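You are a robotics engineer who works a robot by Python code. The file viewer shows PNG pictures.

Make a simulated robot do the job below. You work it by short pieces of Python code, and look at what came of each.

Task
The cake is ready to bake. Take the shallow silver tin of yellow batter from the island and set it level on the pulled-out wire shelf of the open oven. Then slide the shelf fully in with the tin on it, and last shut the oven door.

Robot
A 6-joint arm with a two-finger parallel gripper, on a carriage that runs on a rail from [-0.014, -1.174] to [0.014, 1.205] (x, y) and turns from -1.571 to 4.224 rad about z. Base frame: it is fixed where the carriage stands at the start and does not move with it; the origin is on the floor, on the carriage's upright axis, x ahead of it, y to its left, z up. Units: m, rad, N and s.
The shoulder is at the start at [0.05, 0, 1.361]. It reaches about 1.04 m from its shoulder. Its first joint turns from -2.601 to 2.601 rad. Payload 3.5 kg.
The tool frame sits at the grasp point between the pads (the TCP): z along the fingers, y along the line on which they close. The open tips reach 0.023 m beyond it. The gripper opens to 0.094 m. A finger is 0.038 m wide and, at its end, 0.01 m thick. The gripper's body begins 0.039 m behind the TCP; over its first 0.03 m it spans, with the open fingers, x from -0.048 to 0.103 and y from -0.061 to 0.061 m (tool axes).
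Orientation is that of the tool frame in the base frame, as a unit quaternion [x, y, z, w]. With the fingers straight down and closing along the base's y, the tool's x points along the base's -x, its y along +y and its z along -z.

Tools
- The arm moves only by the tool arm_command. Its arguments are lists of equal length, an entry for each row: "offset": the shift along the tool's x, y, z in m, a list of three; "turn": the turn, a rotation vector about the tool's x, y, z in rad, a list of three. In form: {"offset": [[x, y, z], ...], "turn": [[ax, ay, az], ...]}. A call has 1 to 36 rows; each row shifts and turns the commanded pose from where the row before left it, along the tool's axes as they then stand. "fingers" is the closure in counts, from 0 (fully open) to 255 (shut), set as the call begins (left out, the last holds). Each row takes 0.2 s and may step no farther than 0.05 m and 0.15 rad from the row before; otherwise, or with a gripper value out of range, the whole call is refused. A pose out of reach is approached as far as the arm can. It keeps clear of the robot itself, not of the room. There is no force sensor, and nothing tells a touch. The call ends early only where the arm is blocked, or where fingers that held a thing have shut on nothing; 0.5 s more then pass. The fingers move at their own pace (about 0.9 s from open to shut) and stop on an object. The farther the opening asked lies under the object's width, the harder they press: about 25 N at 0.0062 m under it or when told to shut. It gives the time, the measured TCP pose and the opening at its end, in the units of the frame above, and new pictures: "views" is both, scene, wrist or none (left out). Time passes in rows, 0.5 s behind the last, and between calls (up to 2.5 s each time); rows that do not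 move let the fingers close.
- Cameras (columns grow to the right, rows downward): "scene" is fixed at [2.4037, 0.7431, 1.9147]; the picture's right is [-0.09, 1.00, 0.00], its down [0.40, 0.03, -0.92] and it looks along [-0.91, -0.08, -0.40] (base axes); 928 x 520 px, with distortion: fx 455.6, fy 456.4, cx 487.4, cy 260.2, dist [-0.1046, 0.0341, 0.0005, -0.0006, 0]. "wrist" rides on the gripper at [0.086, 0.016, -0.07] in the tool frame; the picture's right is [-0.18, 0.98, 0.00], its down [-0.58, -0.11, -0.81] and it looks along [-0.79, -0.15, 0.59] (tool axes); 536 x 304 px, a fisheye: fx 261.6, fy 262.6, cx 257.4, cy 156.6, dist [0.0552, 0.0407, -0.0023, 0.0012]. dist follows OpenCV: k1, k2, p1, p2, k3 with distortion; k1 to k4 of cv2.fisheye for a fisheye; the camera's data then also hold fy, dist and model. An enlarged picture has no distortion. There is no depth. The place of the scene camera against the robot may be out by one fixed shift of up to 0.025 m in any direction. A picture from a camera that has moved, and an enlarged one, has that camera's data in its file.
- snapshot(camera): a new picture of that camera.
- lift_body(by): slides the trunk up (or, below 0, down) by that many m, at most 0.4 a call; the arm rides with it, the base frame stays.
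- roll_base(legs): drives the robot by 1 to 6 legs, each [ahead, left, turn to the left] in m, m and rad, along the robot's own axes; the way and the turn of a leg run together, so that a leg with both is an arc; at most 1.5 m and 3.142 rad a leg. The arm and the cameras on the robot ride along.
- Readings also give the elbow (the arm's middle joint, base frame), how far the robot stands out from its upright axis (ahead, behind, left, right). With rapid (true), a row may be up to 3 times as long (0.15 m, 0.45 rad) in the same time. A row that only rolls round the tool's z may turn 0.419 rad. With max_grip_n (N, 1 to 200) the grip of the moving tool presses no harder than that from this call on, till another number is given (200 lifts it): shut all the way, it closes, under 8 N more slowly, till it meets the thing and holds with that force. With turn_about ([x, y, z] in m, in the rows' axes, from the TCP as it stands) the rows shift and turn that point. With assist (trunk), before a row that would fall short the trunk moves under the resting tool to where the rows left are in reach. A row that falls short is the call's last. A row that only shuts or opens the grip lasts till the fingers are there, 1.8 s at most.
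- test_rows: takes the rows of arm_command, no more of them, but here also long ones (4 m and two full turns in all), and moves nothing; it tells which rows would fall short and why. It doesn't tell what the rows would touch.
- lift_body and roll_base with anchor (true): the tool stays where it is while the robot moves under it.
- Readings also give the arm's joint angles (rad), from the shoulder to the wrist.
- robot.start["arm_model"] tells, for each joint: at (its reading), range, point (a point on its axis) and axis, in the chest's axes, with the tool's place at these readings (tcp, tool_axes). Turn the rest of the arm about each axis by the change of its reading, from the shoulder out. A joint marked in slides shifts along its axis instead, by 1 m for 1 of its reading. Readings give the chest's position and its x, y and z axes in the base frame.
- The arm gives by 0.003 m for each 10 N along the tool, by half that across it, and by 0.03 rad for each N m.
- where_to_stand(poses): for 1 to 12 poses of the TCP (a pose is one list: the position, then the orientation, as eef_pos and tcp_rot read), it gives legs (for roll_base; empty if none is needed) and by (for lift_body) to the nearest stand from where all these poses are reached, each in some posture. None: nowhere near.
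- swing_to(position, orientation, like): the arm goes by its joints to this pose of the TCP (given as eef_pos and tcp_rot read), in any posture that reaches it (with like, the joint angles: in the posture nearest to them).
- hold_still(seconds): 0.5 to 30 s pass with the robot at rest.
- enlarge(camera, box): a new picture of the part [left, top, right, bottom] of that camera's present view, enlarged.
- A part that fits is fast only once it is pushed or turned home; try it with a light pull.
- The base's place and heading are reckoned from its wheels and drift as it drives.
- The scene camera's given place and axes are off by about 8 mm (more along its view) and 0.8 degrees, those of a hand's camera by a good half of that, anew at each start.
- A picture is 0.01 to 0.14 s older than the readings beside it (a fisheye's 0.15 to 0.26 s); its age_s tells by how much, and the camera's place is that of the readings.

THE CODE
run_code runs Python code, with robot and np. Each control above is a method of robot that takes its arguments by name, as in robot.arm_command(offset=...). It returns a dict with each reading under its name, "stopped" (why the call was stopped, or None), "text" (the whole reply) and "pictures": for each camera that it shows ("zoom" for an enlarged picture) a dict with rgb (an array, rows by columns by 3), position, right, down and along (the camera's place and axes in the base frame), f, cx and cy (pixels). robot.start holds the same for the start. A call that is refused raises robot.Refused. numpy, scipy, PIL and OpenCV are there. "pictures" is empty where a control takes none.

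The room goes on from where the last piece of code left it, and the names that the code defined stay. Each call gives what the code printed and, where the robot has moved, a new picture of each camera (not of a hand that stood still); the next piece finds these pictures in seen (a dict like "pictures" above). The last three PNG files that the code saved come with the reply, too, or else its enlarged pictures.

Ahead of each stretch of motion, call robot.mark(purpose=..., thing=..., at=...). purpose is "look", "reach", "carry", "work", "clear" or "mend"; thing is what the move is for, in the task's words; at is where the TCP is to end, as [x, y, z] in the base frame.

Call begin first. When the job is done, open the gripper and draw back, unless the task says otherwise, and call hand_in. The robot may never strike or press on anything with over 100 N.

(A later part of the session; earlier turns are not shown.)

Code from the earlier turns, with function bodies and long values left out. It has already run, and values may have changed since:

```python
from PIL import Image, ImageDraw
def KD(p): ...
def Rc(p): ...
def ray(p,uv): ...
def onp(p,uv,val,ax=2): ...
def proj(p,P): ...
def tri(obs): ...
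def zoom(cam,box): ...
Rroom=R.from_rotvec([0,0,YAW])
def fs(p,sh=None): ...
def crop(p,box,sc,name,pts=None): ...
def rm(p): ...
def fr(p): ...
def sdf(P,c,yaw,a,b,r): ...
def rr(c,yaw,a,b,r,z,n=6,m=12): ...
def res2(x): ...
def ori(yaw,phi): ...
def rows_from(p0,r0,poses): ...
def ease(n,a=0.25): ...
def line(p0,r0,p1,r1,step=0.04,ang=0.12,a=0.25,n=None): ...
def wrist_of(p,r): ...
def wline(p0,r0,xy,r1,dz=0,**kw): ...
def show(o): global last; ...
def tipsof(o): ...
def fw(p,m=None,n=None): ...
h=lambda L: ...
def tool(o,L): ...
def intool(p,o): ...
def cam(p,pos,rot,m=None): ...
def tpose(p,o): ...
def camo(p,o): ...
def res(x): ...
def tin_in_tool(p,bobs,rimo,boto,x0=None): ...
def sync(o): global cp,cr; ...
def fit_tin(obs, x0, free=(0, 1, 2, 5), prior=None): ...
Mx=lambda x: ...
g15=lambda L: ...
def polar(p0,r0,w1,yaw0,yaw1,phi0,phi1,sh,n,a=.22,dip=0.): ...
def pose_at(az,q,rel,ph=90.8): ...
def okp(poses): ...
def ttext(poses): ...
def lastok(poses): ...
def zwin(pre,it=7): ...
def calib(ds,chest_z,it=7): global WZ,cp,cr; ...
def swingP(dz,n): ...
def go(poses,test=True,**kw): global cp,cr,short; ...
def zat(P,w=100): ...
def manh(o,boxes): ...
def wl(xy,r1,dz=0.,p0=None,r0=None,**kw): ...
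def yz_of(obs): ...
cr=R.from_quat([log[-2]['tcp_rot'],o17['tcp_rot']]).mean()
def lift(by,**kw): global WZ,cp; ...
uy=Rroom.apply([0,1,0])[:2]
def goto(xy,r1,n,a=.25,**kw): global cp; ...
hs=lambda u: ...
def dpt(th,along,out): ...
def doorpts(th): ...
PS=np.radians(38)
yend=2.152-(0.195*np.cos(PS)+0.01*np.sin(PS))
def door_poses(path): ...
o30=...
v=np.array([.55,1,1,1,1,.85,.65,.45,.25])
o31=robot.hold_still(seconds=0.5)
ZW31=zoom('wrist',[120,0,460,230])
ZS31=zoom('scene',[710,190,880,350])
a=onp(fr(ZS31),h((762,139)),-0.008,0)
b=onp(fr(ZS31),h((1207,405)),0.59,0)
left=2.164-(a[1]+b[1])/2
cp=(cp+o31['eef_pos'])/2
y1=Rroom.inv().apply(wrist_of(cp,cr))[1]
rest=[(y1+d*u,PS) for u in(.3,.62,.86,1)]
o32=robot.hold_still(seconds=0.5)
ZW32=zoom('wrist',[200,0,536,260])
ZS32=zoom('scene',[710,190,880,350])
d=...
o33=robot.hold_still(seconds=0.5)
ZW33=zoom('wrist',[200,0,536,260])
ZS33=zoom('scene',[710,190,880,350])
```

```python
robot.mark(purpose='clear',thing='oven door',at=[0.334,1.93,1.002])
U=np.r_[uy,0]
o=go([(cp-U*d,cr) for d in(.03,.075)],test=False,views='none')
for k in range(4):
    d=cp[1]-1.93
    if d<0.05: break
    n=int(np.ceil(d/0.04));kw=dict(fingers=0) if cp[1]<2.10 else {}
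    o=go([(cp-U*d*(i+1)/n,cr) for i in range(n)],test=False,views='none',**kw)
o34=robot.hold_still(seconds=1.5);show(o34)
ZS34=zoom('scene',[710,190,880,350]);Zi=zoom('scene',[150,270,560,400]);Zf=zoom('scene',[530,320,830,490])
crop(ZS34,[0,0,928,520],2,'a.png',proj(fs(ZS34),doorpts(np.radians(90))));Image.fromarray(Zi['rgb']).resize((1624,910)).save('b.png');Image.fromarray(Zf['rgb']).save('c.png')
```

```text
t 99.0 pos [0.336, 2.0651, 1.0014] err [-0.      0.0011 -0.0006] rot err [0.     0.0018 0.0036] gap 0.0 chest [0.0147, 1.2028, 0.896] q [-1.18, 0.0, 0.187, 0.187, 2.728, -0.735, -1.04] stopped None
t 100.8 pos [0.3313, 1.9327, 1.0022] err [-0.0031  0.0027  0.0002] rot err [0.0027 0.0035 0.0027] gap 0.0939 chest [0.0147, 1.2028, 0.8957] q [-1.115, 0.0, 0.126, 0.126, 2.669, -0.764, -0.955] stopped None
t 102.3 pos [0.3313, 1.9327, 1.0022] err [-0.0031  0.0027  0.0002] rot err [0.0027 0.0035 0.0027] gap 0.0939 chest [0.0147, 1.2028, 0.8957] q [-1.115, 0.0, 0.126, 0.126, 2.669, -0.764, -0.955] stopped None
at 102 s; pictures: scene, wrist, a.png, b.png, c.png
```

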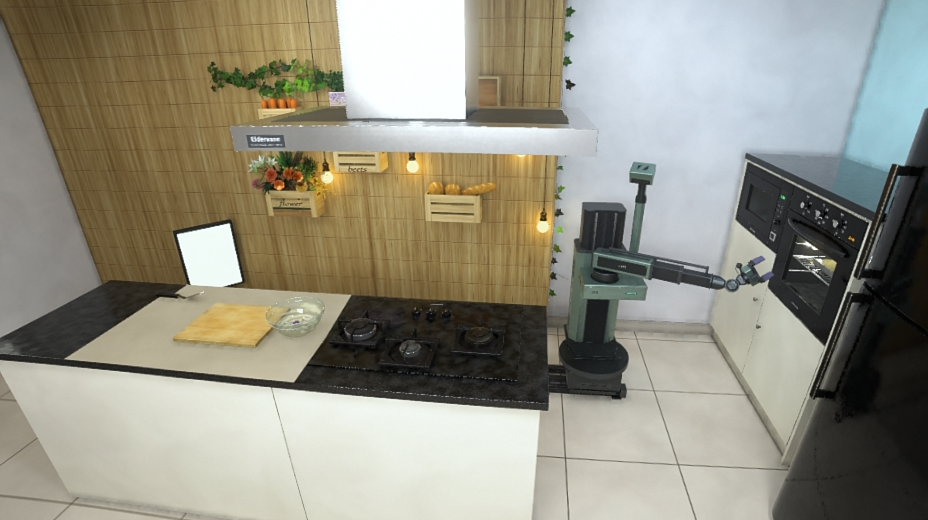

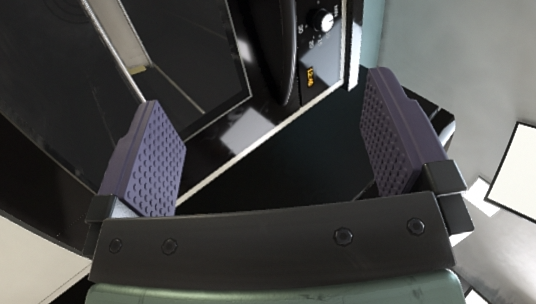

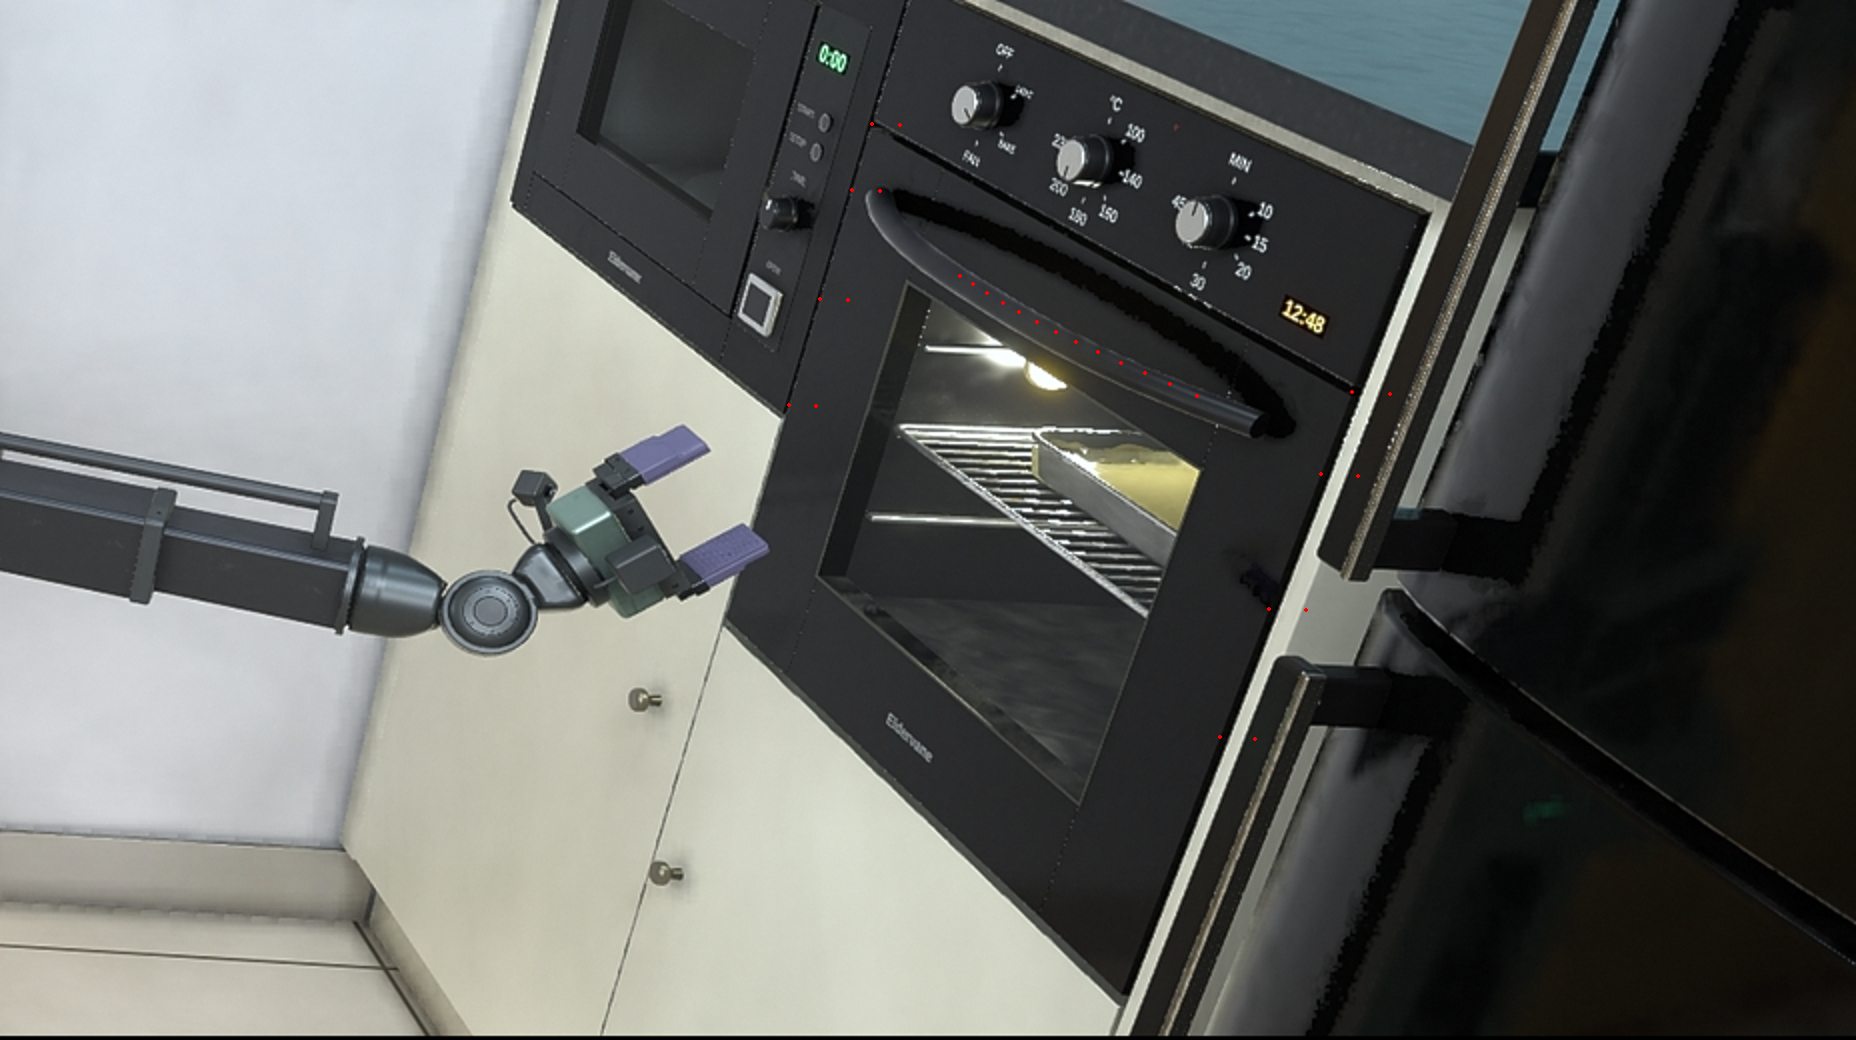

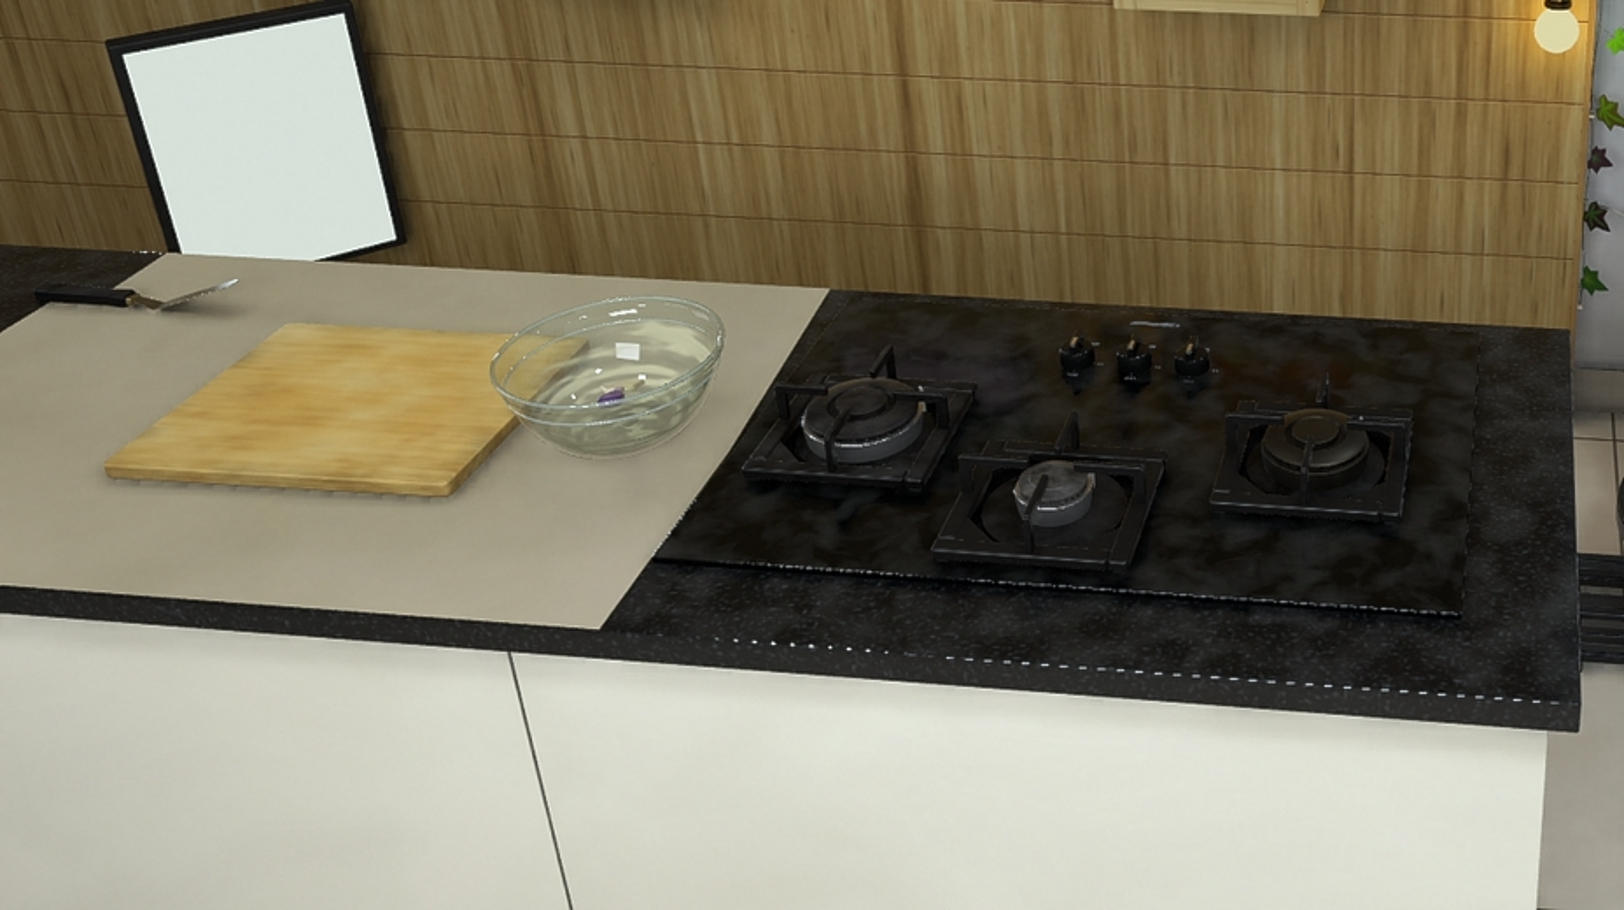

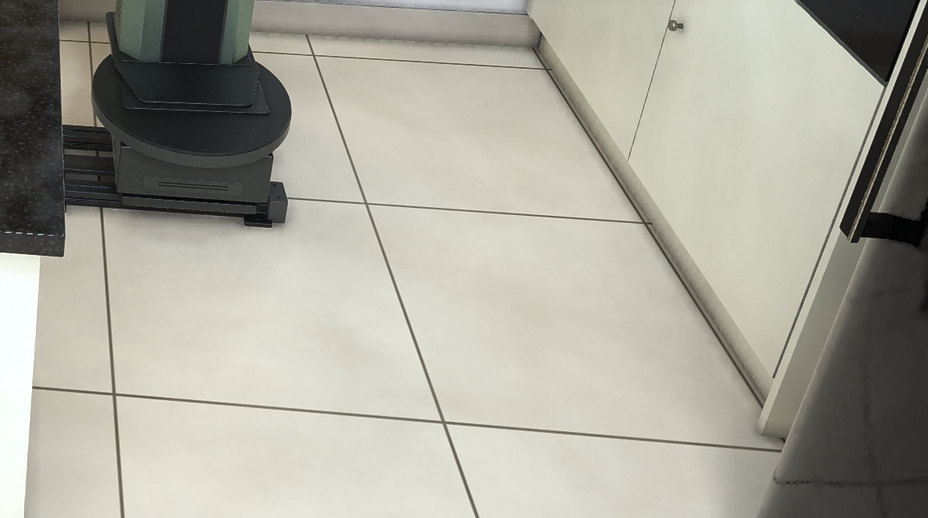

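Request:
hand_in()

```text
Handed in.
```

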